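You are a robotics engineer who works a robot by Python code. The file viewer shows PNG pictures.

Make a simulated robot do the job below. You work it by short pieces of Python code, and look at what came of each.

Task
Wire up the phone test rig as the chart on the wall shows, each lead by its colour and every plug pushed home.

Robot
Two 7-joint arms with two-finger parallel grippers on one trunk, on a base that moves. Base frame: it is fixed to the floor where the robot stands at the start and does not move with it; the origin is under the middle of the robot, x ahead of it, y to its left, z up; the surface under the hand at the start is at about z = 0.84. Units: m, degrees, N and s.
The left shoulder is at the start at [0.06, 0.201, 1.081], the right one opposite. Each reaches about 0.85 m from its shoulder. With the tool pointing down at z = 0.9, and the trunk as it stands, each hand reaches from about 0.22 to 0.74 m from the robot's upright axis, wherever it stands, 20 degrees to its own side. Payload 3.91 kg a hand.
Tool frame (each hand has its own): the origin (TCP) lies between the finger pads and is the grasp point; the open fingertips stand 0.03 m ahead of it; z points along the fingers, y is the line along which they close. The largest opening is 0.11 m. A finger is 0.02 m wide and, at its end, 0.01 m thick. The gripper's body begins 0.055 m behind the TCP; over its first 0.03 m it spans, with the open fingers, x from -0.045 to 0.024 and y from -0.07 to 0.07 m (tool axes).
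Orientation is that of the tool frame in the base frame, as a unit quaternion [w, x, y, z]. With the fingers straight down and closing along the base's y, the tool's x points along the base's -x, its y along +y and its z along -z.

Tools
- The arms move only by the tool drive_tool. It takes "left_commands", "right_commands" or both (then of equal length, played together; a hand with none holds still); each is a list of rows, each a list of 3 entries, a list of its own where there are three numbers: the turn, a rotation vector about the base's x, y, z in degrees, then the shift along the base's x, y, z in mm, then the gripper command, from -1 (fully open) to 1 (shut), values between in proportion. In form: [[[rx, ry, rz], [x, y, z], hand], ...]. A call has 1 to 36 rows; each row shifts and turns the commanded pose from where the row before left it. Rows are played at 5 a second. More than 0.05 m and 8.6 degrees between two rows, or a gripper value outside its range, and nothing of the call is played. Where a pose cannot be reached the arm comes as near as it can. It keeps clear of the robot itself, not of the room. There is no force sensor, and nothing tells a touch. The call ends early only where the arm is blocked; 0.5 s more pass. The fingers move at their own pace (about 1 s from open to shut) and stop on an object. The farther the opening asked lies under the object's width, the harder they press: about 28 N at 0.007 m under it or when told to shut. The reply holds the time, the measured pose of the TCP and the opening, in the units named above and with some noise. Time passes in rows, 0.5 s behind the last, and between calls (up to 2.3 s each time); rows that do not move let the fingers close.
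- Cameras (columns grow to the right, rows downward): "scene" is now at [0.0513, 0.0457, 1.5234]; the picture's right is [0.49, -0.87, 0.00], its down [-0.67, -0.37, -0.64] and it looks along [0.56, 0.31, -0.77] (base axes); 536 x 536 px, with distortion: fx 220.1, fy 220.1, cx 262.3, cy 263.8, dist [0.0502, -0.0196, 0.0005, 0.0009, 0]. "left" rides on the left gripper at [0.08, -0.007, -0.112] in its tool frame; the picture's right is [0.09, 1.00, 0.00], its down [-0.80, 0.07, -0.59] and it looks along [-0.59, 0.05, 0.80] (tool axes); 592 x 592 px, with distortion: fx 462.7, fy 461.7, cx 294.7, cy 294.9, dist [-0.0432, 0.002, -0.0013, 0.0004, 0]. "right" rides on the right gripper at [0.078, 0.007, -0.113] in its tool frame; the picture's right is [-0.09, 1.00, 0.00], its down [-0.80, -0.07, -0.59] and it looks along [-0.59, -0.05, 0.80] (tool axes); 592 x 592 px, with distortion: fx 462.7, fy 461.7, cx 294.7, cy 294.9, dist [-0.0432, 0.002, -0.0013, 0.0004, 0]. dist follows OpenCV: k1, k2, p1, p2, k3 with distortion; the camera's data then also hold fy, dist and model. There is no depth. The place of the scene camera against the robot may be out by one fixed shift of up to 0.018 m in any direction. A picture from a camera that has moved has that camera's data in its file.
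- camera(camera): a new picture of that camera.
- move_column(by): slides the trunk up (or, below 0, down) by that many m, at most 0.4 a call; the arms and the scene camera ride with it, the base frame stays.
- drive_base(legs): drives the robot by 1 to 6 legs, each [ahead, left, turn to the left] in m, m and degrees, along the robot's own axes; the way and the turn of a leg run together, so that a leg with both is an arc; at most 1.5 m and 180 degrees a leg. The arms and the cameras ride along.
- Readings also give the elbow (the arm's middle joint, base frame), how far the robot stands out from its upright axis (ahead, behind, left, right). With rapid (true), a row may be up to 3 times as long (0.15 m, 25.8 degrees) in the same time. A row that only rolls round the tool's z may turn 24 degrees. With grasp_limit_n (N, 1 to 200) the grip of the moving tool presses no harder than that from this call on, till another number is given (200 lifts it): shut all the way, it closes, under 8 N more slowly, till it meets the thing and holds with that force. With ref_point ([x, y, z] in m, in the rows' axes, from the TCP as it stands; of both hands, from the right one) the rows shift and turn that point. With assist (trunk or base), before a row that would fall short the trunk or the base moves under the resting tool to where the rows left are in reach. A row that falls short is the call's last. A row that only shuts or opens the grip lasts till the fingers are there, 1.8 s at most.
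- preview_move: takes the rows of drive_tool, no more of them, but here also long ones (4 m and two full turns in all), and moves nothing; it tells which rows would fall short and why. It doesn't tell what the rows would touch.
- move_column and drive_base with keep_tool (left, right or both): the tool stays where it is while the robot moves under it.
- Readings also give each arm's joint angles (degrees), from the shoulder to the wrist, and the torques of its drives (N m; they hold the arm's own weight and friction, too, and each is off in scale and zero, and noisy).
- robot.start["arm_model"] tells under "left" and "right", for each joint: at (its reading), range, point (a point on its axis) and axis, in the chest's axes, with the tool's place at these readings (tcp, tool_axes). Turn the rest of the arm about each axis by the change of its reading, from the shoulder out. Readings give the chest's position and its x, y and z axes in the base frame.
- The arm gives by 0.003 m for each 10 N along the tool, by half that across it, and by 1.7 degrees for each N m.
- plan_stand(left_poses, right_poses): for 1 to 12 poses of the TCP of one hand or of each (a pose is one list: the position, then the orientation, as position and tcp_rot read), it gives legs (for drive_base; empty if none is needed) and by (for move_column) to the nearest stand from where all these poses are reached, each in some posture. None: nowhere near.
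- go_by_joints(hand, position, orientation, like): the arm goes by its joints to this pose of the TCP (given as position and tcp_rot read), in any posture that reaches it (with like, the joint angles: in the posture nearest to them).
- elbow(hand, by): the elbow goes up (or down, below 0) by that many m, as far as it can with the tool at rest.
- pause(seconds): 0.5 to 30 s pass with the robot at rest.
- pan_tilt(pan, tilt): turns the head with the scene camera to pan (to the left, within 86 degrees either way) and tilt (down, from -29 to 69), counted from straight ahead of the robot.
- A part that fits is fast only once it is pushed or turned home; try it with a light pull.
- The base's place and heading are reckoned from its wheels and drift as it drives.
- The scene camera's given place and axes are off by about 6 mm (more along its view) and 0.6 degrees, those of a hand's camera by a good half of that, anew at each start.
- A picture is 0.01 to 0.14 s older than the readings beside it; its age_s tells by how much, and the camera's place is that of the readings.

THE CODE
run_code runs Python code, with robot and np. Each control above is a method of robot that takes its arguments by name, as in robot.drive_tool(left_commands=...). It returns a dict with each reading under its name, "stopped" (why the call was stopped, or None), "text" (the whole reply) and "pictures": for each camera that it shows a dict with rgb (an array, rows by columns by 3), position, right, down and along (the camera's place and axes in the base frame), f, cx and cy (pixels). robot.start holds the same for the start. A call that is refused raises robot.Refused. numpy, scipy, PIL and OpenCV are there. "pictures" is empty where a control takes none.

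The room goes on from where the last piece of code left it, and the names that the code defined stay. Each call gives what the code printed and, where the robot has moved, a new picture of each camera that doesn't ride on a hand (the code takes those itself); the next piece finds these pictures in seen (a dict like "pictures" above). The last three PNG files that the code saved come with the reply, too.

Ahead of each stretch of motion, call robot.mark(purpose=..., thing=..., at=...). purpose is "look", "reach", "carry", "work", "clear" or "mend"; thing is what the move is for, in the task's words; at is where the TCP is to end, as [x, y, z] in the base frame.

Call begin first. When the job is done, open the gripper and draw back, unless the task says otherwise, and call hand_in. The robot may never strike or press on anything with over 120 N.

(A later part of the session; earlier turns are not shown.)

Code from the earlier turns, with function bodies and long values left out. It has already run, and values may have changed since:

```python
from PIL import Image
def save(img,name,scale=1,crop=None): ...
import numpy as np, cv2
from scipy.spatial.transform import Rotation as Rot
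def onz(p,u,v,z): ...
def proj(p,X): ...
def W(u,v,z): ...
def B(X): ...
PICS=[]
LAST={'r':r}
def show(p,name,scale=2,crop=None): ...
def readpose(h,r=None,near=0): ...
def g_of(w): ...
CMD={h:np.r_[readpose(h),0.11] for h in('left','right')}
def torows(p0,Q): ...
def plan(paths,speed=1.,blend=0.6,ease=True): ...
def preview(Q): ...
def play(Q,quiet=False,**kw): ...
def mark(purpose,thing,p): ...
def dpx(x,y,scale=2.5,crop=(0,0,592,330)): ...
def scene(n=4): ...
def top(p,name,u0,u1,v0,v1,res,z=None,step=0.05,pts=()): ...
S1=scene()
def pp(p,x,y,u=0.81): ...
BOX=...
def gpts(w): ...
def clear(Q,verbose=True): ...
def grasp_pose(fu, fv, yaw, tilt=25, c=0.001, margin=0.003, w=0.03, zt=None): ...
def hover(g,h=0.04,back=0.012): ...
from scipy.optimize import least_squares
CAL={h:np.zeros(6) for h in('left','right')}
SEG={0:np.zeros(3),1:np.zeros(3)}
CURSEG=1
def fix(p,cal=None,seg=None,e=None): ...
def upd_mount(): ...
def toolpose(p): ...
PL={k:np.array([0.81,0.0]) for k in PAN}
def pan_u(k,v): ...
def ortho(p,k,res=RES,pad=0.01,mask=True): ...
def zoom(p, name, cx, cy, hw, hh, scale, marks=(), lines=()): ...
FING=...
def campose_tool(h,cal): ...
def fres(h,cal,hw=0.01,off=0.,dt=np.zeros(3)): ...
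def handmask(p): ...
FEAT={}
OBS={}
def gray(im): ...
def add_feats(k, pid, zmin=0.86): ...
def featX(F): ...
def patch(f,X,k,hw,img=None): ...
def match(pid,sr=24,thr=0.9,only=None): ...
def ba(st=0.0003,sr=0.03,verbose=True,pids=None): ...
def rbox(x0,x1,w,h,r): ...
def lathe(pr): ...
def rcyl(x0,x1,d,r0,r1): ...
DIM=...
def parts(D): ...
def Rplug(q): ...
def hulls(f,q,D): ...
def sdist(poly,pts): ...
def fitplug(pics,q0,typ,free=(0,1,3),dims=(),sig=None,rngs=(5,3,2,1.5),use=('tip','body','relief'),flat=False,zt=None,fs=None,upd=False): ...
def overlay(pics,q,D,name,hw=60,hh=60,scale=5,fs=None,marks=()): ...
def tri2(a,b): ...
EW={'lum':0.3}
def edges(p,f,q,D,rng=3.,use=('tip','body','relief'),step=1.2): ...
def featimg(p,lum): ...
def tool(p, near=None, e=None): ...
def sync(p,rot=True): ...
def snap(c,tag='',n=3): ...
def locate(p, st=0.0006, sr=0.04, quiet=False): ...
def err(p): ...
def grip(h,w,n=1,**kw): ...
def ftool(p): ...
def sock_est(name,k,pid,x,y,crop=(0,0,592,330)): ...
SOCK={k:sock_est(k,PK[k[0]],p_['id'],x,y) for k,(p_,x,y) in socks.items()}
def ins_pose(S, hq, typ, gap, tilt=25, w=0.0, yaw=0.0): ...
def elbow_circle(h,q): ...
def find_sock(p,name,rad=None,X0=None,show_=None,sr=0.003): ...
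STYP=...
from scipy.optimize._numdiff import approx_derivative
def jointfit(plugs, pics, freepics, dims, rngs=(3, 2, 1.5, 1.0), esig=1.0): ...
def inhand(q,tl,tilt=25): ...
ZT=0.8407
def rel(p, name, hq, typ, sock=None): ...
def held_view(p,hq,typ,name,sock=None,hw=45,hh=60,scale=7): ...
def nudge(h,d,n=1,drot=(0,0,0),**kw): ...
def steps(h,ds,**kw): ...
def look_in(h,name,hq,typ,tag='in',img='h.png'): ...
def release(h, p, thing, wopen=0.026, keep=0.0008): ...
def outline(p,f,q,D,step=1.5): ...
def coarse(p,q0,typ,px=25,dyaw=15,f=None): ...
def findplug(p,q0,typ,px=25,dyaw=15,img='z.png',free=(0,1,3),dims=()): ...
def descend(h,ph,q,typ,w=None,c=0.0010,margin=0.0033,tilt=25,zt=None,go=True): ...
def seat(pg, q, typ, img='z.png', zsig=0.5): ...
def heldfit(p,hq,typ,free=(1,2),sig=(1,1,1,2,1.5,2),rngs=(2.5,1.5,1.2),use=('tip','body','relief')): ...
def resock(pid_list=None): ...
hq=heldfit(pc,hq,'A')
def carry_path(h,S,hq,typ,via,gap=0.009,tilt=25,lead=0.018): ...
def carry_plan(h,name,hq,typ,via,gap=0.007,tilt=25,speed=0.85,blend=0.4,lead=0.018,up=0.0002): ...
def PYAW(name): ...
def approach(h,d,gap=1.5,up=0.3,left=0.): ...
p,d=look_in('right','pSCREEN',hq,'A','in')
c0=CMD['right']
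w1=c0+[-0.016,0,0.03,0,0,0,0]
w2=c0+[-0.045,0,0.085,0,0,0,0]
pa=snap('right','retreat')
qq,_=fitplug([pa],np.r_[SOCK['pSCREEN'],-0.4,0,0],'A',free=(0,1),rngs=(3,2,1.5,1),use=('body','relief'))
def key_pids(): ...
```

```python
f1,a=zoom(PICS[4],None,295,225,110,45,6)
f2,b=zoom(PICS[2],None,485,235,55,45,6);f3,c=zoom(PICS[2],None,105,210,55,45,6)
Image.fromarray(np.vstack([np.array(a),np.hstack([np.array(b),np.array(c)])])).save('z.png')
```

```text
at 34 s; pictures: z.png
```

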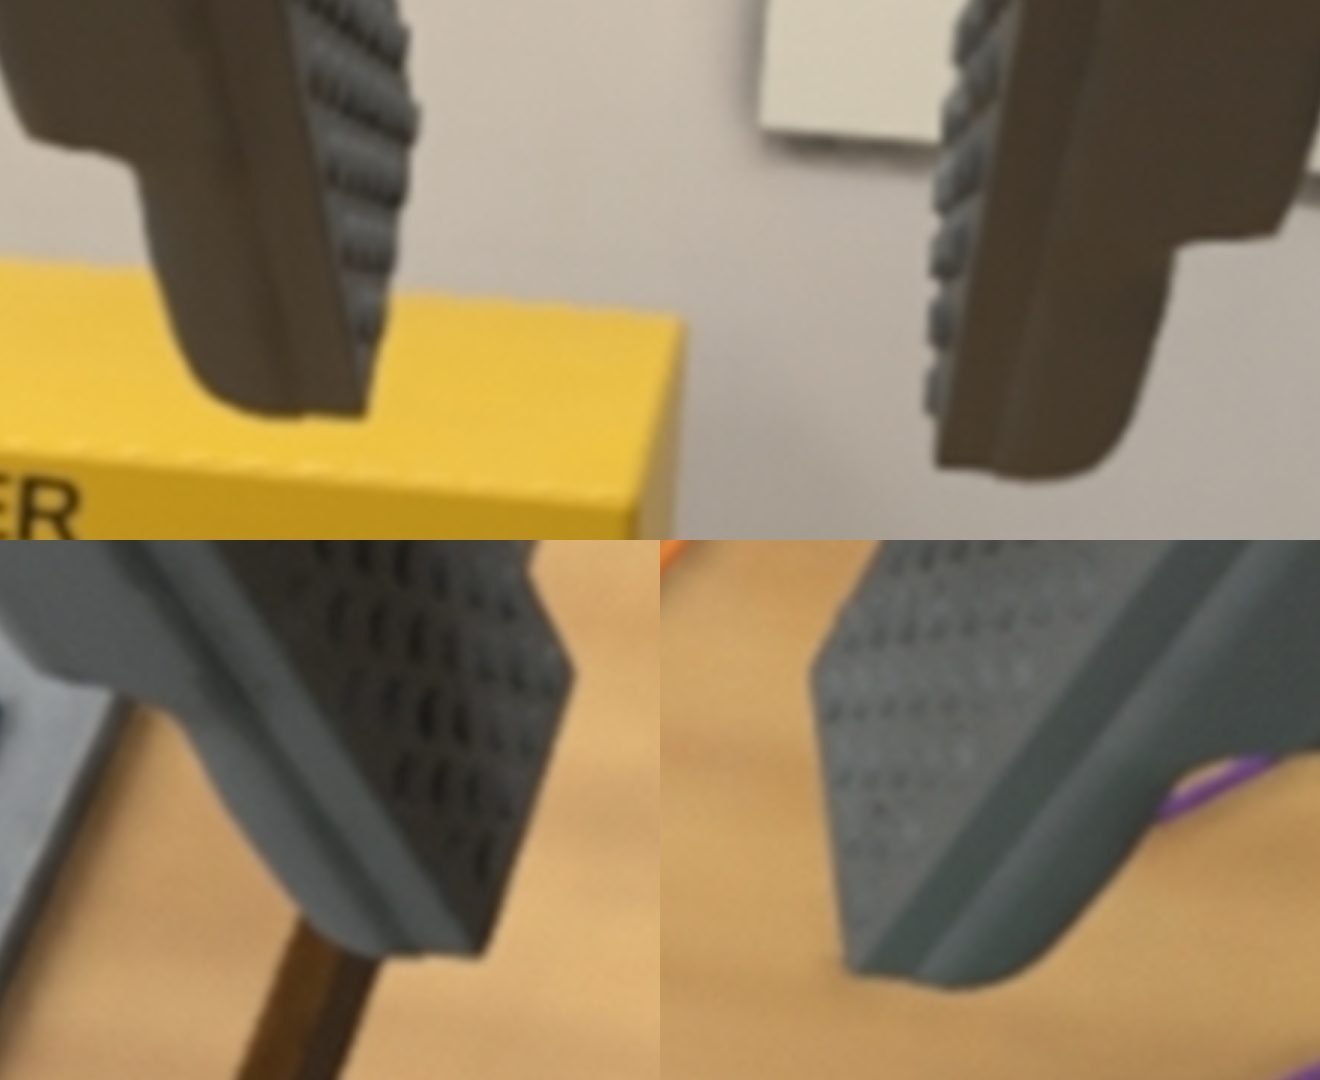

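```python
FING['left']=[(0.0304,1,1,f1(366,418)),(0.0304,1,-1,f1(936,466)),(0.11,1,1,f2(483,419)),(0.11,-1,1,f2(577,133)),(0.11,1,-1,f3(187,433)),(0.11,-1,-1,f3(149,135))]
o=least_squares(lambda x:np.r_[fres('left',x[:6],x[6],x[7])/0.4,x[:3]/0.004,x[3:6]/np.radians(0.4),(x[6]-0.00945)/0.0002,(x[7]-0.001)/0.0002],np.r_[np.zeros(6),0.01,0],x_scale=0.001)
print(o.x[:3]*1000,np.degrees(o.x[3:6]),o.x[6:],o.fun[:12]*0.4);CAL['left']=o.x[:6].copy()
for p_ in PICS: p_.pop('hm',None)
PL['sup'][:]=[0.810,0.005];PL['met'][:]=[0.810,0.005]
ba(st=0.0008,sr=0.05,pids=key_pids(),verbose=False)
def base_move(legs):
    global CURSEG
    r0=LAST['r'];r=robot.drive_base(legs=legs);LAST['r']=r;print('stopped',r['stopped'],'base',B(np.r_[r['robot x, y, heading'][:2],0]),r['robot x, y, heading'][2],'chest',B(r['chest position']))
    CURSEG=max(SEG)+1;SEG[CURSEG]=SEG[CURSEG-1].copy()
    c0,c1=np.array(r0['chest position']),np.array(r['chest position']);h0,h1=[np.degrees(np.arctan2(x['chest axes'][0][1],x['chest axes'][0][0])) for x in(r0,r)]
    Rz=Rot.from_euler('z',h1-h0,degrees=True).as_matrix();d=c1-c0;d[2]=0
    for h in CMD:
        CMD[h][:3]=B(Rz@(W(*CMD[h][:3])-c0)+c0+d);CMD[h][3]+=h1-h0;print(h,CMD[h],readpose(h,r,CMD[h][3]))
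    return r
mark('reach','grey lead, both plugs',[0.74,0.53,0.873])
r=base_move([[-0.006,0.30,0]])
```

```text
[-0.7877  5.8368  3.5266] [-0.137  -0.2743 -0.1794] [0.0095 0.0008] [ 0.2352  0.0258 -0.1064 -0.0527 -0.2124  0.3579  0.0908 -0.3849 -0.0463 -0.2828  0.0404  0.3545]
stopped None base [0.0959 0.3689 0.    ] 22.9 chest [0.0938 0.3659 1.0824]
left [ 0.5317  0.6551  1.105  -0.0798 52.      0.      0.03  ] [ 0.5317  0.6551  1.1034 -0.121  51.9646 -0.0839]
right [ 0.7263  0.139   0.9856 -0.5071 25.      0.      0.028 ] [ 0.7269  0.138   0.9856 -0.6089 25.2244  0.2085]
at 36 s; pictures: scene
```

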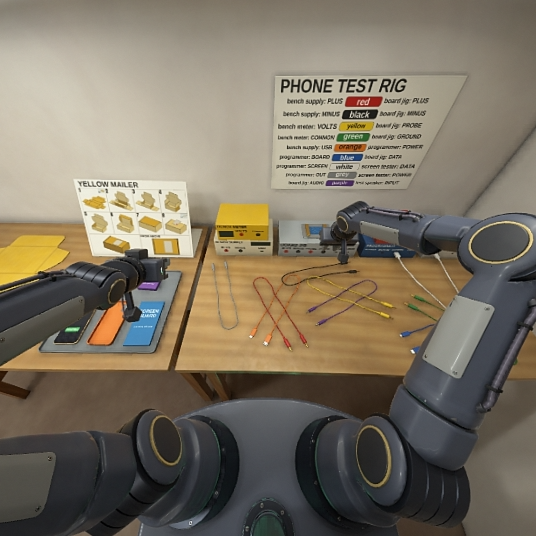

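```python
pr=snap('right','left-stand');pl=snap('left','left-stand')
print(match(pr['id'],sr=40),match(pl['id'],sr=40))
show(pr,'r.png',2,(0,0,592,380));show(pl,'l.png',2,(0,0,592,380))
```

```text
(64, array([1.1985, 2.6374])) (103, array([3.1513, 0.9245]))
at 36 s; pictures: r.png, l.png
```

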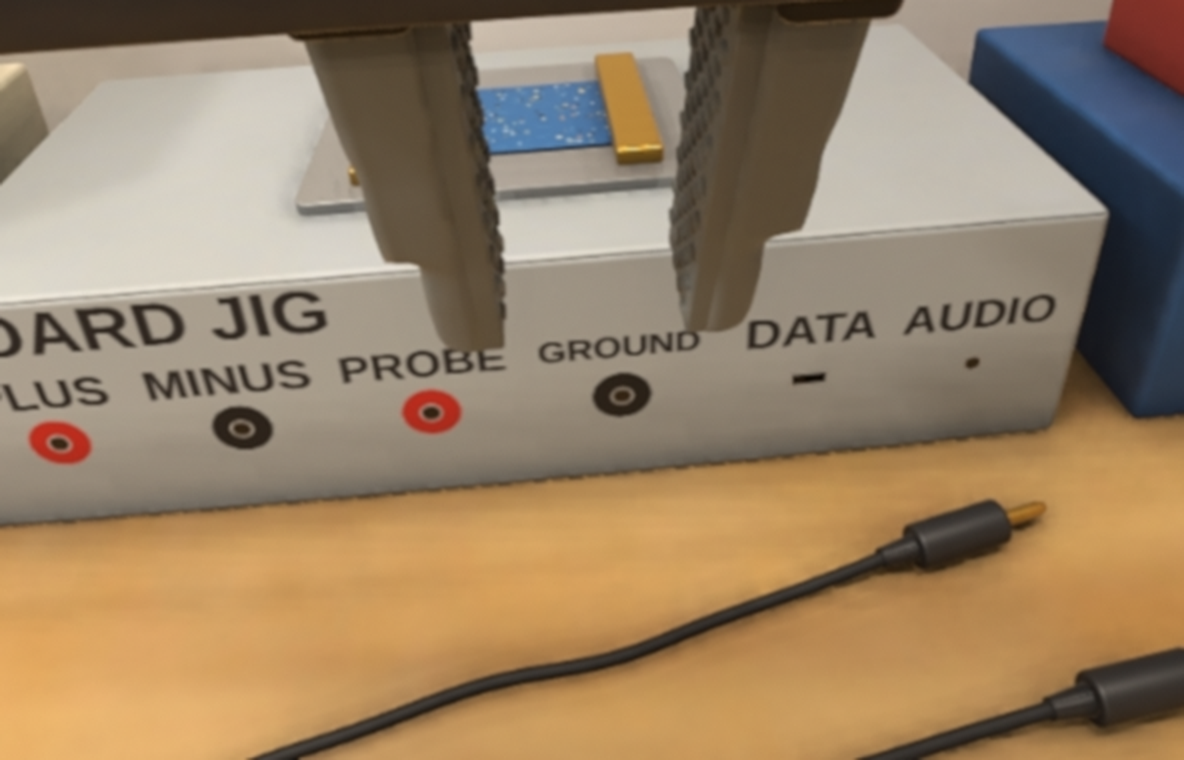

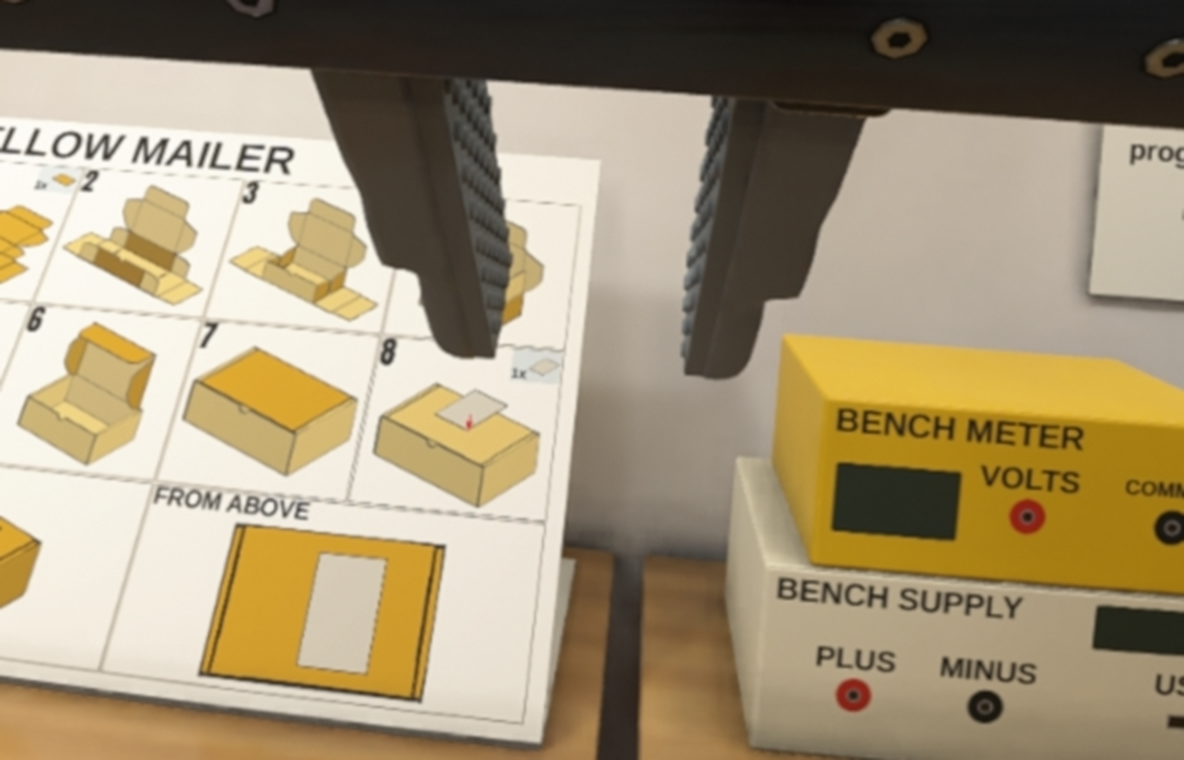

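```python
BOX['card']=[0.78,0.98,0.655,1.1,0.8,1.13];BOX['mat']=[0.38,0.74,0.67,1.2,0.8,0.875]
def rebal(verbose=True,new=()):
    for p_ in new: match(p_['id'],sr=30)
    upd_mount();ba(st=0.0008,sr=0.05,pids=key_pids(),verbose=False)
    for p_ in new: match(p_['id'],sr=10)
    ba(st=0.0008,sr=0.05,pids=key_pids(),verbose=verbose)
rebal(False,[pr,pl,PICS[4]]);print(SEG,PL);print(add_feats('jig',pr['id']))
sync(pr);sync(pl)
Q=plan({'right':[[0.69,0.40,0.985,8,32,0,0.026]],'left':[[0.62,0.76,1.02,-22,38,0,0.026]]});clear(Q['right']);clear(Q['left']);preview(Q)
mark('reach','grey lead, right plug',[0.74,0.53,0.873])
r=play(Q);pr=snap('right','mid');pl=snap('left','mid');rebal(True,[pr,pl])
show(pr,'r.png',2,(0,0,592,380));show(pl,'l.png',2,(0,0,592,380))
```

```text
{0: array([0., 0., 0.]), 1: array([0., 0., 0.]), 2: array([-0.0007,  0.0015,  0.0009])} {'sup': array([0.8088, 0.0082]), 'met': array([0.8086, 0.0085]), 'jig': array([0.8084, 0.0065]), 'pro': array([0.8064, 0.0074]), 'spk': array([0.8063, 0.0094]), 'tes': array([0.805 , 0.0035])}
1
clearance [(('finger', 'jig'), np.float64(76.6)), (('finger', 'met'), np.float64(88.1)), (('finger', 'sup'), np.float64(91.9)), (('body', 'met'), np.float64(106.2))]
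clearance [(('finger', 'mat'), np.float64(115.2)), (('finger', 'card'), np.float64(127.0)), (('body', 'card'), np.float64(132.3)), (('cam', 'mat'), np.float64(149.1))]
8 rows: every row is in reach
t 39.3 right read [ 0.6906  0.3983  0.9856  8.1308 31.79    0.1091] cmd [ 0.69   0.4    0.985  8.    32.     0.     0.026] open 0.0258 q [-19.5, 51.1, 13.1, 83.2, -64.0, 40.3, 61.6]
t 39.3 left read [  0.6211   0.7589   1.0193 -22.2574  37.8118  -0.2911] cmd [  0.62    0.76    1.02  -22.     38.     -0.      0.026] open 0.0261 q [4.7, 23.8, -30.4, 95.5, 43.6, 38.7, -87.5]
cost 126.90262895336777 n 1132 it 1
left [-0.5978  5.3192  3.8292] [-0.0404 -0.0729 -0.1293] sd [0.6113 0.5272 0.6387] [0.0813 0.1023 0.0512] fp [ 9.4894  0.739   0.2254 -0.0146  0.239 ]
right [-0.9203 -1.892   4.7053] [-0.0507  0.0959  0.1851] sd [0.4409 0.4521 0.4878] [0.0597 0.0688 0.0447] fp [ 9.4522  1.0235 -0.6461  0.0439 -0.2408]
{'sup': ([0.8094, 0.0069], np.float64(1.07)), 'met': ([0.8093, 0.0071], np.float64(1.08)), 'jig': ([0.8082, 0.0044], np.float64(0.68)), 'pro': ([0.8065, 0.0074], np.float64(0.58)), 'spk': ([0.8064, 0.0095], np.float64(0.72)), 'tes': ([0.8051, 0.0035], np.float64(0.79))}
seg {0: array([0., 0., 0.]), 1: array([0., 0., 0.]), 2: array([-0.0005,  0.0019,  0.0016])}
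6 right mid 77 rms 0.04 e [-1.2  -0.13 -0.51] [ 0.027  0.012 -0.021]
7 right hover 10 rms 0.03 e [-0.12  0.9   0.18] [ 0.014 -0.002  0.004]
8 right atgrasp 1 rms 0.01 e [0.02 0.37 0.31] [ 0.002 -0.003  0.003]
10 right pre 14 rms 0.06 e [ 0.58 -0.17 -0.48] [-0.018  0.006  0.006]
11 right near 15 rms 0.05 e [ 0.26 -0.37 -1.17] [-0.027  0.008  0.001]
19 right released 17 rms 0.06 e [ 0.48 -0.58  0.82] [ 0.061 -0.011 -0.027]
20 right hover 6 rms 0.04 e [-0.28  1.04  0.21] [-0.003 -0.001  0.021]
23 right pre 16 rms 0.03 e [ 0.11 -0.64  0.38] [ 0.01  -0.002 -0.016]
24 right near 16 rms 0.03 e [-0.22 -0.01  0.02] [-0.027  0.     0.014]
28 right retreat 68 rms 0.03 e [0.46 0.01 0.13] [-0.014 -0.013 -0.01 ]
29 right left-stand 64 rms 0.05 e [-0.06 -0.03  0.53] [ 0.014 -0.014 -0.   ]
30 left left-stand 102 rms 0.04 e [ 0.   -0.41  0.39] [-0.006 -0.003 -0.021]
31 right mid 76 rms 0.05 e [-0.38 -0.21  0.04] [-0.022  0.009 -0.001]
32 left mid 73 rms 0.06 e [ 0.43  0.66 -0.15] [ 0.004 -0.008  0.033]
at 39 s; pictures: scene, r.png, l.png
```

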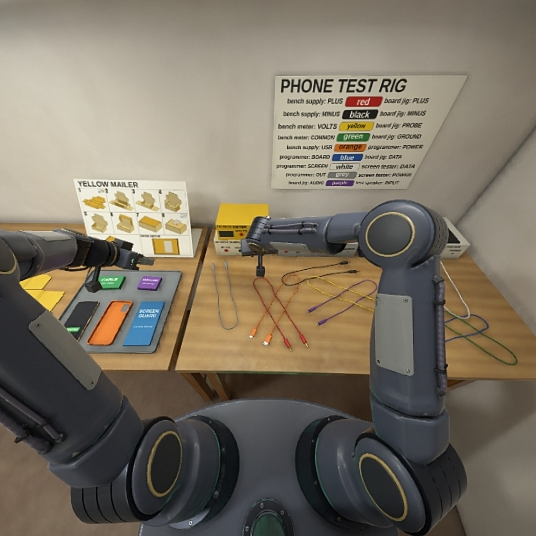

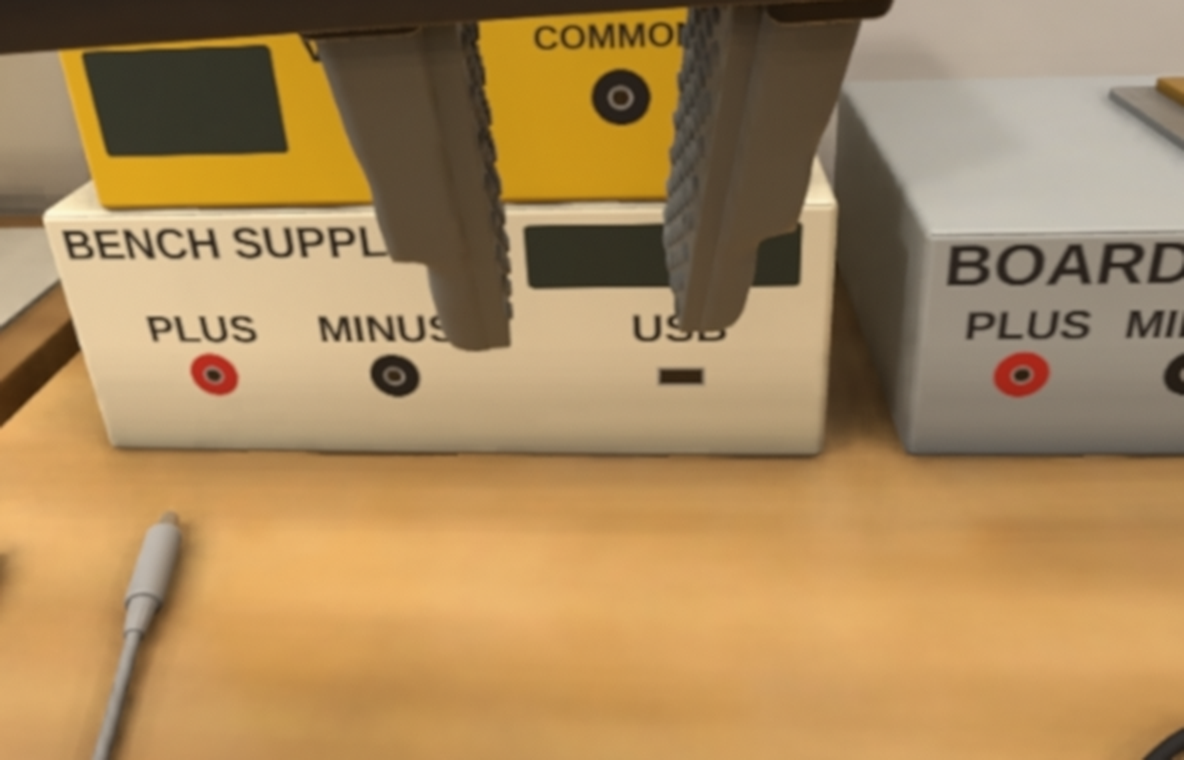

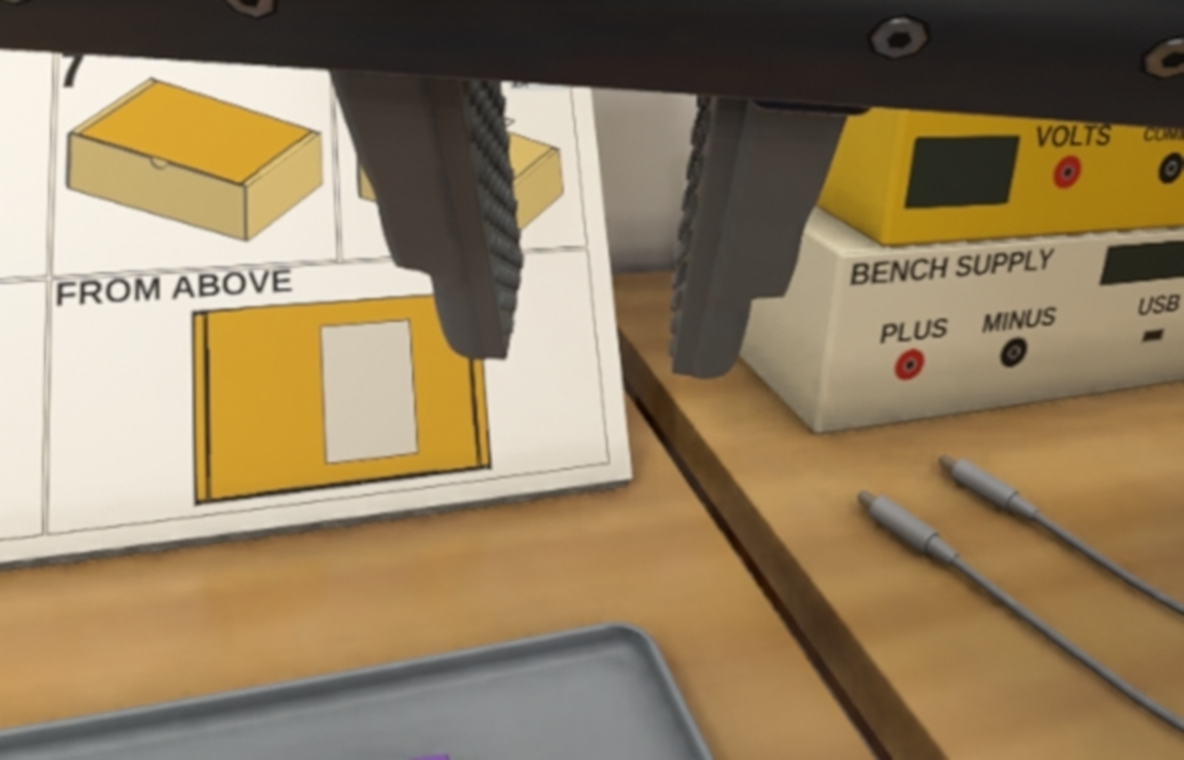

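```python
C2=(0,0,592,380)
def px2(p,x,y,z,scale=2,crop=C2): return B(onz(fix(p),*dpx(x,y,scale,crop),z))
def guess(p,tip,rear,typ,scale=2,crop=C2):
    # tip: far end of the metal; rear: where the body meets the strain relief (displayed px)
    D=DIM[typ];z=ZT+D.get('H',D['W'])/2000-0.0002;a=px2(p,*tip,z,scale,crop);b=px2(p,*rear,z,scale,crop);d=(a-b)/np.linalg.norm(a-b)
    print('length',round(np.linalg.norm(a-b)*1000,1));c=(a+b)/2+d*(D['L']-D['l'])/2000
    return np.r_[c,np.degrees(np.arctan2(d[1],d[0])),0,0]
DIM['bar'].update(L=28,W=10,l=8,w=5.5,sl=10,s0=7,s1=4.8)
g1=guess(pl,(942,461),(1010,499),'bar');g2=guess(pl,(862,496),(930,543),'bar');print(g1,g2)
g1,_=coarse(pl,g1,'bar',6,6);g2,_=coarse(pl,g2,'bar',6,6)
g1,D1=fitplug([pl,pr],g1,'bar',free=(0,1,2,3),dims=('L','W','l','w','s0','s1'),rngs=(2.5,2,1.5,1))
g2,D2=fitplug([pl],g2,'bar',free=(0,1,3),dims=('L','W','l','w'),rngs=(2,1.5,1))
overlay([pl,pr],g1,D1,'z.png',35,35,9)
```

```text
length 31.8
length 32.9
[ 0.7689  0.5378  0.8455 18.1082  0.      0.    ] [ 0.7552  0.5871  0.8455 14.8782  0.      0.    ]
plug [0.766  0.5363 0.8472] [19.36  0.    0.  ] {'L': np.float64(29.18), 'W': np.float64(10.63), 'l': np.float64(8.98), 'w': np.float64(3.07), 's0': np.float64(6.75), 's1': np.float64(7.74)} med 0.13 n 191 sd [0.3  0.19 0.13 0.39 0.92 0.18 0.66 0.52 1.1  0.59]
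plug [0.7553 0.5859 0.8455] [14.79  0.    0.  ] {'L': np.float64(24.78), 'W': np.float64(8.96), 'l': np.float64(8.6), 'w': np.float64(3.73)} med 0.07 n 105 sd [0.32 0.24 0.92 1.06 0.23 0.62 0.67]
at 39 s; pictures: z.png
```

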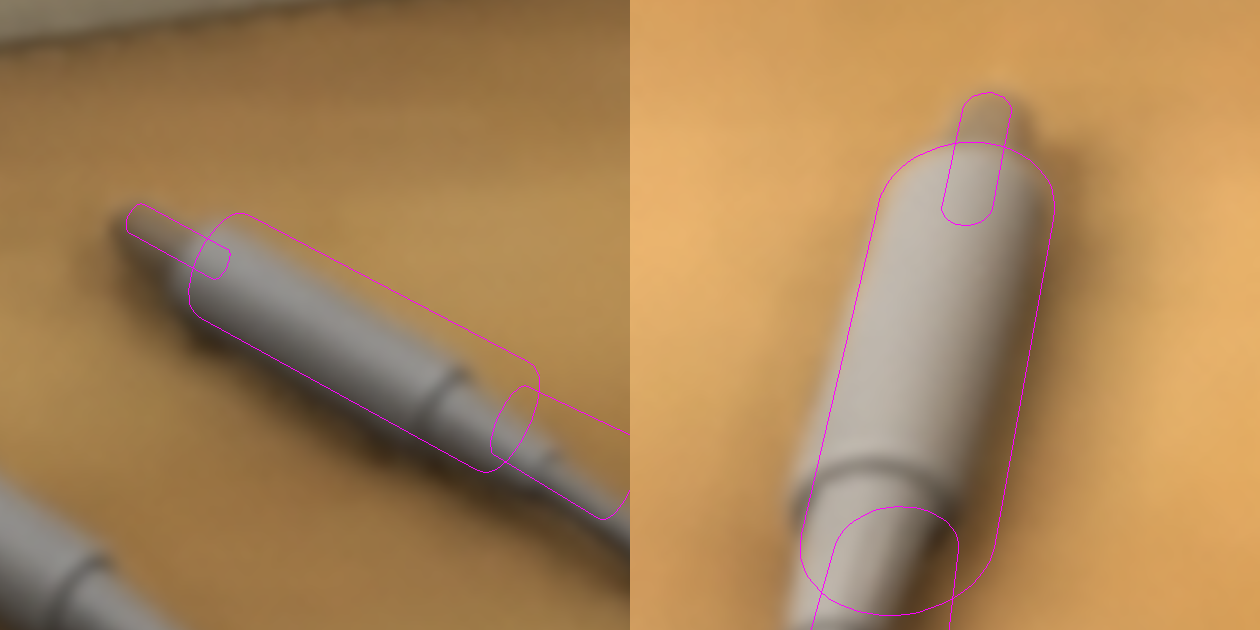

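```python
DIM['bar'].update(L=25,W=9.6,l=8,w=5.3,sl=10,s0=7,s1=4.8);EW.update(ch=0.9,rgb=0.25)
g1,D1=fitplug([pl,pr],[0.7685,0.5375,0.8453,16,0,0],'bar',free=(0,1,2,3),rngs=(3,2,1.5,1),use=('body','relief'))
sync(pr);g=grasp_pose(g1[0],g1[1],g1[3],w=0.026);clear(g)
Q=plan({'right':[hover(g)]});preview(Q);r=play(Q);ph=snap('right','hover');locate(ph,st=0.001)
g1,D1=fitplug([pl,pr,ph],g1,'bar',free=(0,1,2,3),dims=('L','W','s0','s1'),rngs=(3,2,1.5,1),use=('body','relief'))
overlay([pl,pr,ph],g1,D1,'z.png',32,45,7);show(ph,'r.png',2,C2)
```

```text
plug [0.7675 0.5374 0.8464] [15.05  0.    0.  ] {} med 0.12 n 184 sd [0.15 0.1  0.06 0.3 ]
clearance [(('finger', 'table'), np.float64(1.0)), (('body', 'met'), np.float64(29.3)), (('body', 'sup'), np.float64(32.5)), (('finger', 'sup'), np.float64(37.4))]
5 rows: every row is in reach
t 40.7 right read [ 0.7315  0.5241  0.9095 14.9378 25.2002  0.2666] cmd [ 0.732   0.5278  0.9131 15.0472 25.      0.      0.026 ] open 0.0258 q [-24.6, 78.2, 20.4, 47.7, -57.3, 51.8, 43.7]
locate 33 14 rms 0.07 e [ 0.16 -0.67  0.18] [-0.027 -0.005  0.007]
plug [0.7674 0.5374 0.8463] [15.18  0.    0.  ] {'L': np.float64(25.38), 'W': np.float64(9.82), 's0': np.float64(7.66), 's1': np.float64(5.47)} med 0.09 n 319 sd [0.12 0.06 0.06 0.15 0.44 0.05 0.48 0.27]
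at 41 s; pictures: scene, z.png, r.png
```

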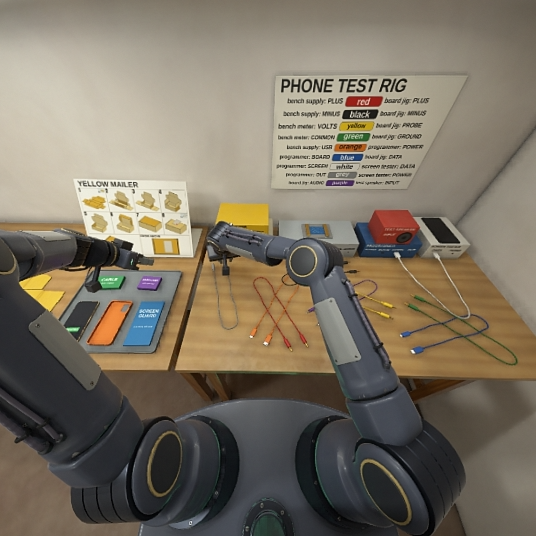

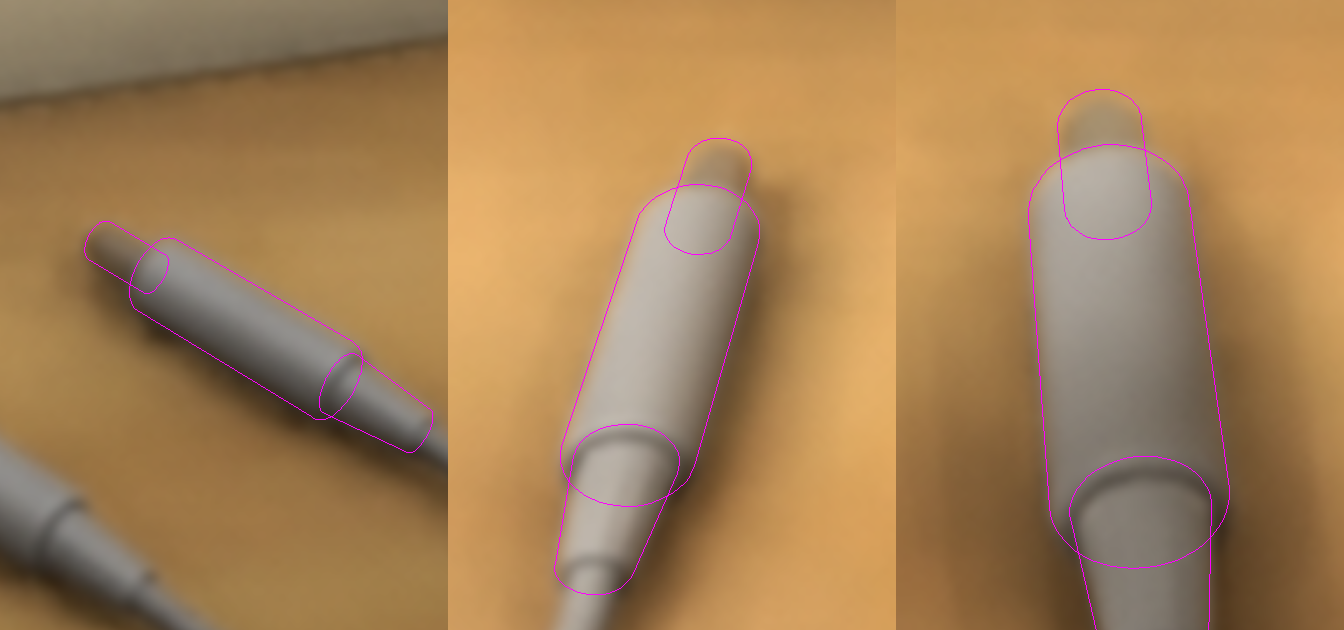

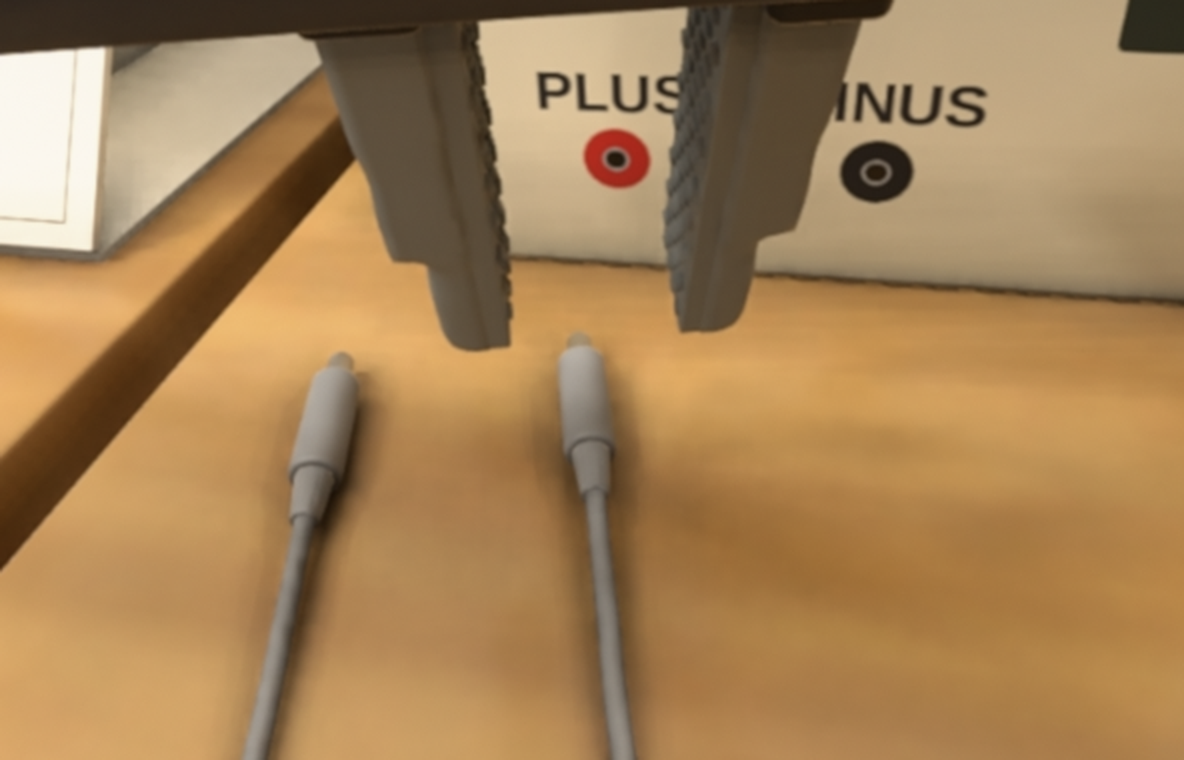

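```python
err(ph);ph2=snap('right','hover');locate(ph2,st=0.001);err(ph2)
for nme in('sPLUS','sMINUS'):
    SOCK[nme]=find_sock(ph,nme,X0=SOCK[nme]+[0,-0.003,0.006],sr=0.005)[0];print(nme,SOCK[nme])
print(LAST['r']['chest position'],LAST['r']['chest axes'],LAST['r']['text'][:400])
```

```text
tool [ 0.7303  0.5254  0.9112 15.0506 25.1458  0.1458] minus cmd [-1.67 -2.43 -1.92  0.    0.15  0.15] open 0.0258
locate 34 14 rms 0.07 e [ 0.17 -0.67  0.18] [-0.027 -0.005  0.006]
tool [ 0.7303  0.5254  0.9112 15.0505 25.1458  0.146 ] minus cmd [-1.67 -2.43 -1.92  0.    0.15  0.15] open 0.0258
sPLUS [0.8099 0.5358 0.8729]
sMINUS [0.8095 0.4759 0.8729]
[-0.0513, 0.3744, 1.0829] [[0.9204, 0.391, -0.0012], [-0.391, 0.9204, -0.0007], [0.0009, 0.0011, 1.0]] t: 40.7
left_position: [0.2851, 0.9385, 1.0193]
left_tcp_rot: [0.324, -0.002, 0.946, -0.002]
left_opening: 0.0261
left_joint angles: [4.6, 23.7, -30.4, 95.6, 43.6, 38.7, -87.5]
left_joint torques: [-3.92, -12.22, 0.81, -5.21, 0.54, 0.06, 0.11]
left_elbow: [0.0056, 0.7428, 1.3681]
right_position: [0.4766, 0.7633, 0.9095]
right_tcp_rot: [0.206, -0.312, 0.925, 0.072]
right_opening: 0.0258
right_joint
at 41 s; pictures: none, as the robot has not moved
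```

```python
ph2['dup']=True
DIM['bar'].update(L=25.2,W=9.8,l=7.6,w=5.4,sl=10,s0=7.3,s1=5.2)
def ztab(v): return 0.8407+0.0005*(v+0.15)/0.7
def seat(pg,q,typ,img='z.png',use=('tip','body','relief')):
    h=pg['cam'];tilt=pg.get('tilt',25);tl=tool(pg);rd=readpose(h,pg['rd'],tl[3])
    nf=sum(1 for (i,pid) in OBS if pid==pg['id'])
    if nf<4: tl[:3]=0.4*tl[:3]+0.45*pg['cmd'][:3]+0.15*rd[:3]
    h0=inhand(q,tl,tilt);f=ftool(pg);h1,sc_=coarse(pg,h0,typ,px=7,dyaw=3,f=f)
    print('prior',np.round(h0,4),'feats',nf,'tip clearance %.1f'%((tl[2]-0.01*np.sin(np.radians(tilt))-0.03*np.cos(np.radians(tilt))-ztab(tl[1]))*1000))
    hz,_=fitplug([pg],h1,typ,free=(0,1,3),sig=[5,5,5,3,1,1],rngs=(2,1.5,1.2),fs=[f],use=use)
    if img: overlay([pg],hz,DIM[typ],img,55,55,6,fs=[f])
    return hz
g1[2]=0.8461
pg=descend('right',ph2,g1,'bar',c=0.0008,zt=ztab(0.53));hz=seat(pg,g1,'bar');show(pg,'r.png',2,C2)
```

```text
clearance [(('finger', 'table'), np.float64(1.3)), (('body', 'met'), np.float64(29.5)), (('body', 'sup'), np.float64(32.8)), (('finger', 'sup'), np.float64(38.0))]
locate 35 1 rms 0.01 e [-0.22 -1.72  0.35] [-0.004 -0.001 -0.008]
tool [ 0.7421  0.5311  0.8751 15.091  24.8467  0.1342] minus cmd [-1.17  0.26  1.66 -0.09 -0.15  0.13] open 0.0239
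read-cmd [ 0.68 -1.27 -0.   -0.33 -0.25  0.06] q [-24.5, 84.5, 20.0, 40.8, -56.8, 51.1, 40.9] torq [-7.53, -20.62, 2.79, -5.76, -0.37, -0.14, 0.18]
prior [ 0.0255 -0.     -0.0279  0.0908  0.1531 -0.1345] feats 1 tip clearance 1.5
plug [ 0.0244 -0.0002 -0.0279] [ 0.08  0.15 -0.13] {} med 0.24 n 165 sd [0.15 0.05 0.18]
at 42 s; pictures: scene, z.png, r.png
```

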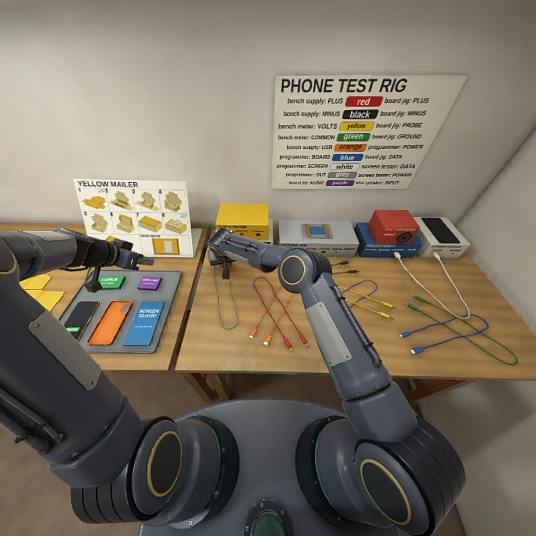

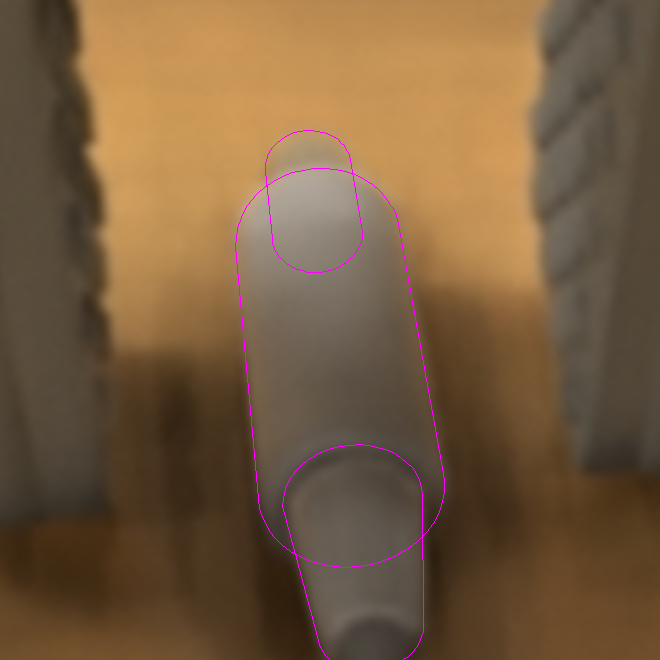

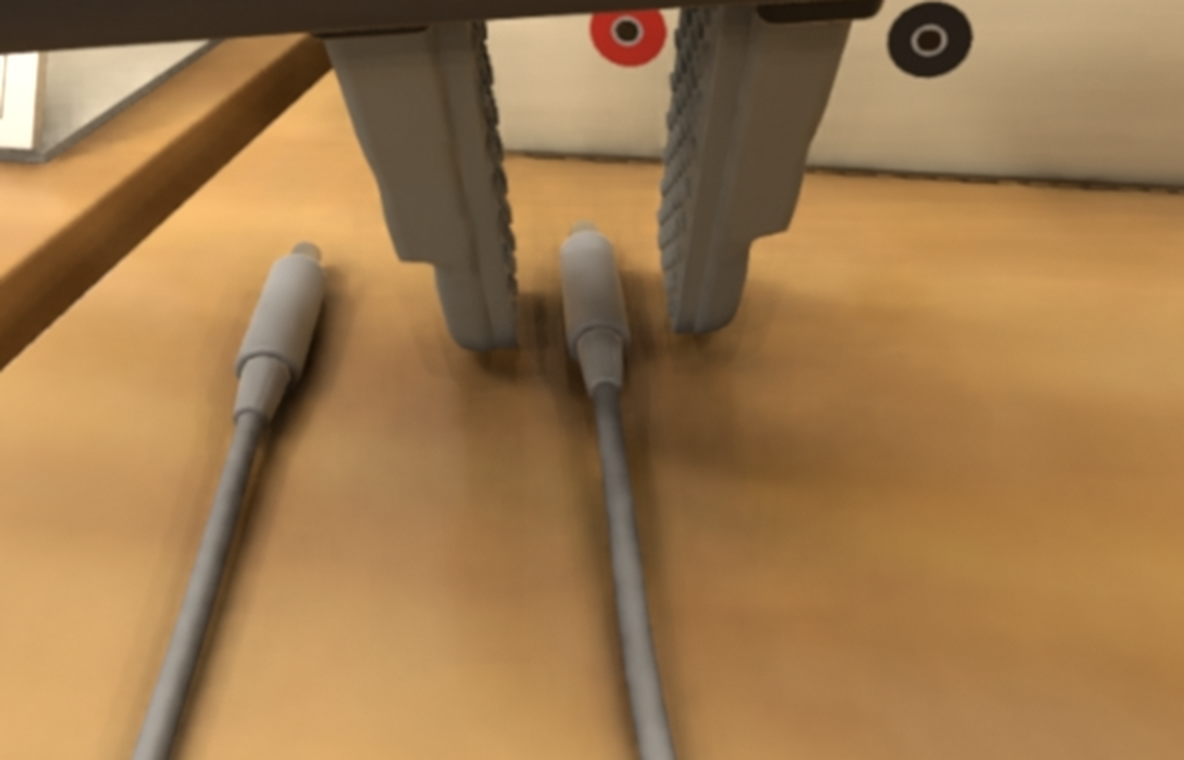

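```python
def locate2(p,plugs,socks_=(),rngs=(4,3,2,1.5,1.2),use=('body','relief'),st=1.0):
    # translation of a picture from panel features, seen sockets and plugs at known places
    o=[(featX(FEAT[i]),uv) for (i,pid),uv in OBS.items() if pid==p['id']]
    for nme in socks_:
        S_,sc_=find_sock(p,nme,rad=(0.0035,0.0035) if STYP[nme]=='ban' else None);o.append((W(*SOCK[nme]),proj(fix(p),W(*S_))[0]));print(nme,sc_)
    e0=p.get('e',np.zeros(6)).copy();x=np.zeros(3)
    for rng in rngs:
        f=fix(p,e=e0+np.r_[x*1e-3,0,0,0]);E=[edges(p,f,q,DIM[ty],rng,use) for q,ty in plugs]
        def fun(x):
            f=fix(p,e=e0+np.r_[x*1e-3,0,0,0]);out=[x/st*0.7]
            for X,uv in o: out.append((proj(f,X)[0]-uv)/0.2)
            for (q,ty),e in zip(plugs,E):
                H,_=hulls(f,q,DIM[ty])
                for k,(pts,w) in e.items():
                    if len(pts): out.append(sdist(H[k][0],pts)*w/2.0)
            return np.concatenate(out)
        x=least_squares(fun,x,jac=lambda x:approx_derivative(fun,x,method='2-point',abs_step=0.01),loss='soft_l1').x
    p['e']=e0+np.r_[x*1e-3,0,0,0];p['loc2']=True;print('shift',np.round(B(x),2));err(p)
g1,_=fitplug([ph],g1,'bar',free=(0,1,3),rngs=(2,1.5,1),use=('body','relief'))
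g2,_=fitplug([ph],[0.7545,0.586,0.8461,15,0,0],'bar',free=(0,1,3),rngs=(4,3,2,1.5,1),use=('body','relief'))
locate2(pg,[(g1,'bar'),(g2,'bar')],['sMINUS'])
tl=tool(pg);print(inhand(g1,tl),'clear',(tl[2]-0.03142-ztab(0.53))*1000)
```

```text
plug [0.7676 0.5374 0.8461] [15.05  0.    0.  ] {} med 0.09 n 134 sd [0.13 0.06 0.19]
plug [0.7539 0.5874 0.8461] [15.78  0.    0.  ] {} med 0.29 n 142 sd [0.16 0.08 0.27]
sMINUS 0.973
shift [ 0.87 -0.17 -0.36]
tool [ 0.7429  0.5309  0.8747 15.091  24.8467  0.1342] minus cmd [-0.31  0.09  1.3  -0.09 -0.15  0.13] open 0.0239
[ 0.0256 -0.0002 -0.0285 -0.0419  0.1534 -0.1341] clear 2.093552900859219
at 42 s; pictures: none, as the robot has not moved
```

```python
def close(h,dz=0.,dx=0.):
    q=CMD[h].copy();rows=[]
    if dz or dx:
        q[2]+=dz;q[0]+=dx*np.cos(np.radians(q[3]));q[1]+=dx*np.sin(np.radians(q[3]));rows.append(q.copy())
    q[6]=0;rows.append(q);r=play({h:np.array(rows)},quiet=True);p=snap(h,'closed');print('open',r[h+'_opening']);return p
pc=close('right',-0.0013);locate(pc,st=0.001);pc['e']=pc.get('e',np.zeros(6))
locate2(pc,[(g2,'bar')],['sMINUS']);print(inhand(g1,tool(pc)))
hq=heldfit(pc,[0.0256,0.0,-0.0273,0,0,0],'bar',use=('body','relief'))
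overlay([pc],hq,DIM['bar'],'z.png',55,55,6,fs=[ftool(pc)])
HQ={'right':hq}
```

```text
open 0.0084
locate 36 2 rms 0.02 e [ 0.02 -0.79  0.8 ] [-0.003 -0.004 -0.004]
sMINUS 0.99
shift [ 0.15 -0.03 -0.06]
tool [ 0.7428  0.5318  0.8741 15.0231 25.2846 -0.0537] minus cmd [-0.5   0.96  1.97 -0.16  0.28 -0.05] open 0.0084
[ 0.0254 -0.001  -0.0281  0.026  -0.2846  0.0539]
plug [ 0.0256 -0.     -0.0285] [0. 0. 0.] {} med 0.27 n 101 sd [0.07 0.14]
at 43 s; pictures: scene, z.png
```

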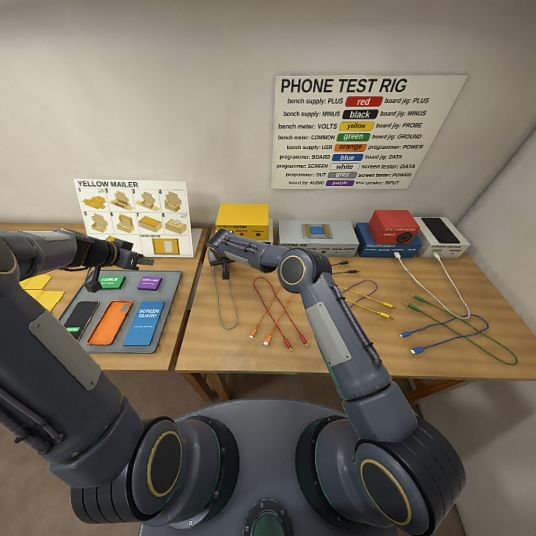

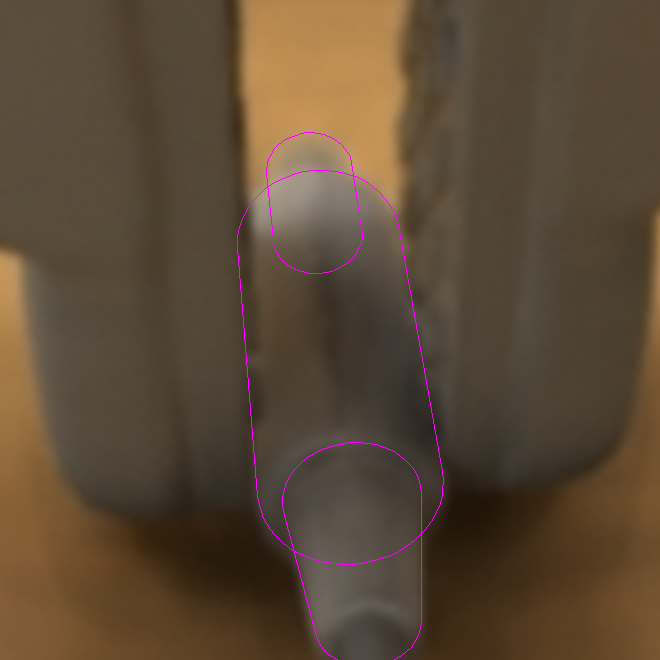

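```python
HQ['right']=np.array([0.0255,0.0,-0.0283,0,0,0]);REFPIC={'right':pc}
g=grasp_pose(g2[0],g2[1],g2[3],w=0.024);c0=CMD['right'];cl=CMD['left']
Q=plan({'right':[c0+[-0.008,-0.004,0.03,0,0,0,0],[0.64,0.33,0.99,5,25,0,0]],'left':[[0.66,0.68,0.985,0,30,0,0.024],hover(g)]},speed=0.8)
print(np.round(Q['left'][:,1]-Q['right'][:,1],3));clear(Q['left']);preview(Q)
mark('reach','grey lead, left plug',g)
r=play(Q);ph=snap('left','hover');rebal(False,[ph]);err(ph);print(CAL['left'][:3]*1000,np.degrees(CAL['left'][3:]))
g2=findplug(ph,g2,'bar');show(ph,'l.png',2,C2)
pr=snap('right','carry');overlay([pc,pr],HQ['right'],DIM['bar'],'h.png',45,55,6,fs=[ftool(pc),ftool(pr)])
```

```text
[0.226 0.224 0.228 0.234 0.238 0.24  0.242 0.245 0.247 0.247]
clearance [(('finger', 'table'), np.float64(41.0)), (('finger', 'mat'), np.float64(46.6)), (('body', 'met'), np.float64(53.6)), (('finger', 'sup'), np.float64(62.6))]
10 rows: every row is in reach
t 45.8 right read [ 0.6411  0.3278  0.99    4.8255 24.9317 -0.0974] cmd [ 0.64  0.33  0.99  5.   25.    0.    0.  ] open 0.0084 q [-12.0, 41.4, 16.6, 95.3, -59.6, 43.0, 59.4]
t 45.8 left read [ 0.7194  0.576   0.9153 15.4919 25.1355 -0.0793] cmd [ 0.7185  0.5774  0.9131 15.7779 25.      0.      0.024 ] open 0.0241 q [-35.6, 64.1, -57.1, 83.9, 42.5, 29.7, -11.6]
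tool [ 0.7176  0.5768  0.9159 15.6421 25.1293 -0.0533] minus cmd [-0.95 -0.61  2.78 -0.14  0.13 -0.05] open 0.0241
[-1.0822  5.3605  3.4602] [-0.0257  0.0014 -0.1109]
coarse [ 0.7529  0.588   0.8461 15.7779  0.      0.    ] 3.64
plug [0.7527 0.5877 0.8461] [15.35  0.    0.  ] {} med 0.16 n 155 sd [0.15 0.07 0.18]
at 46 s; pictures: scene, z.png, l.png, h.png
```

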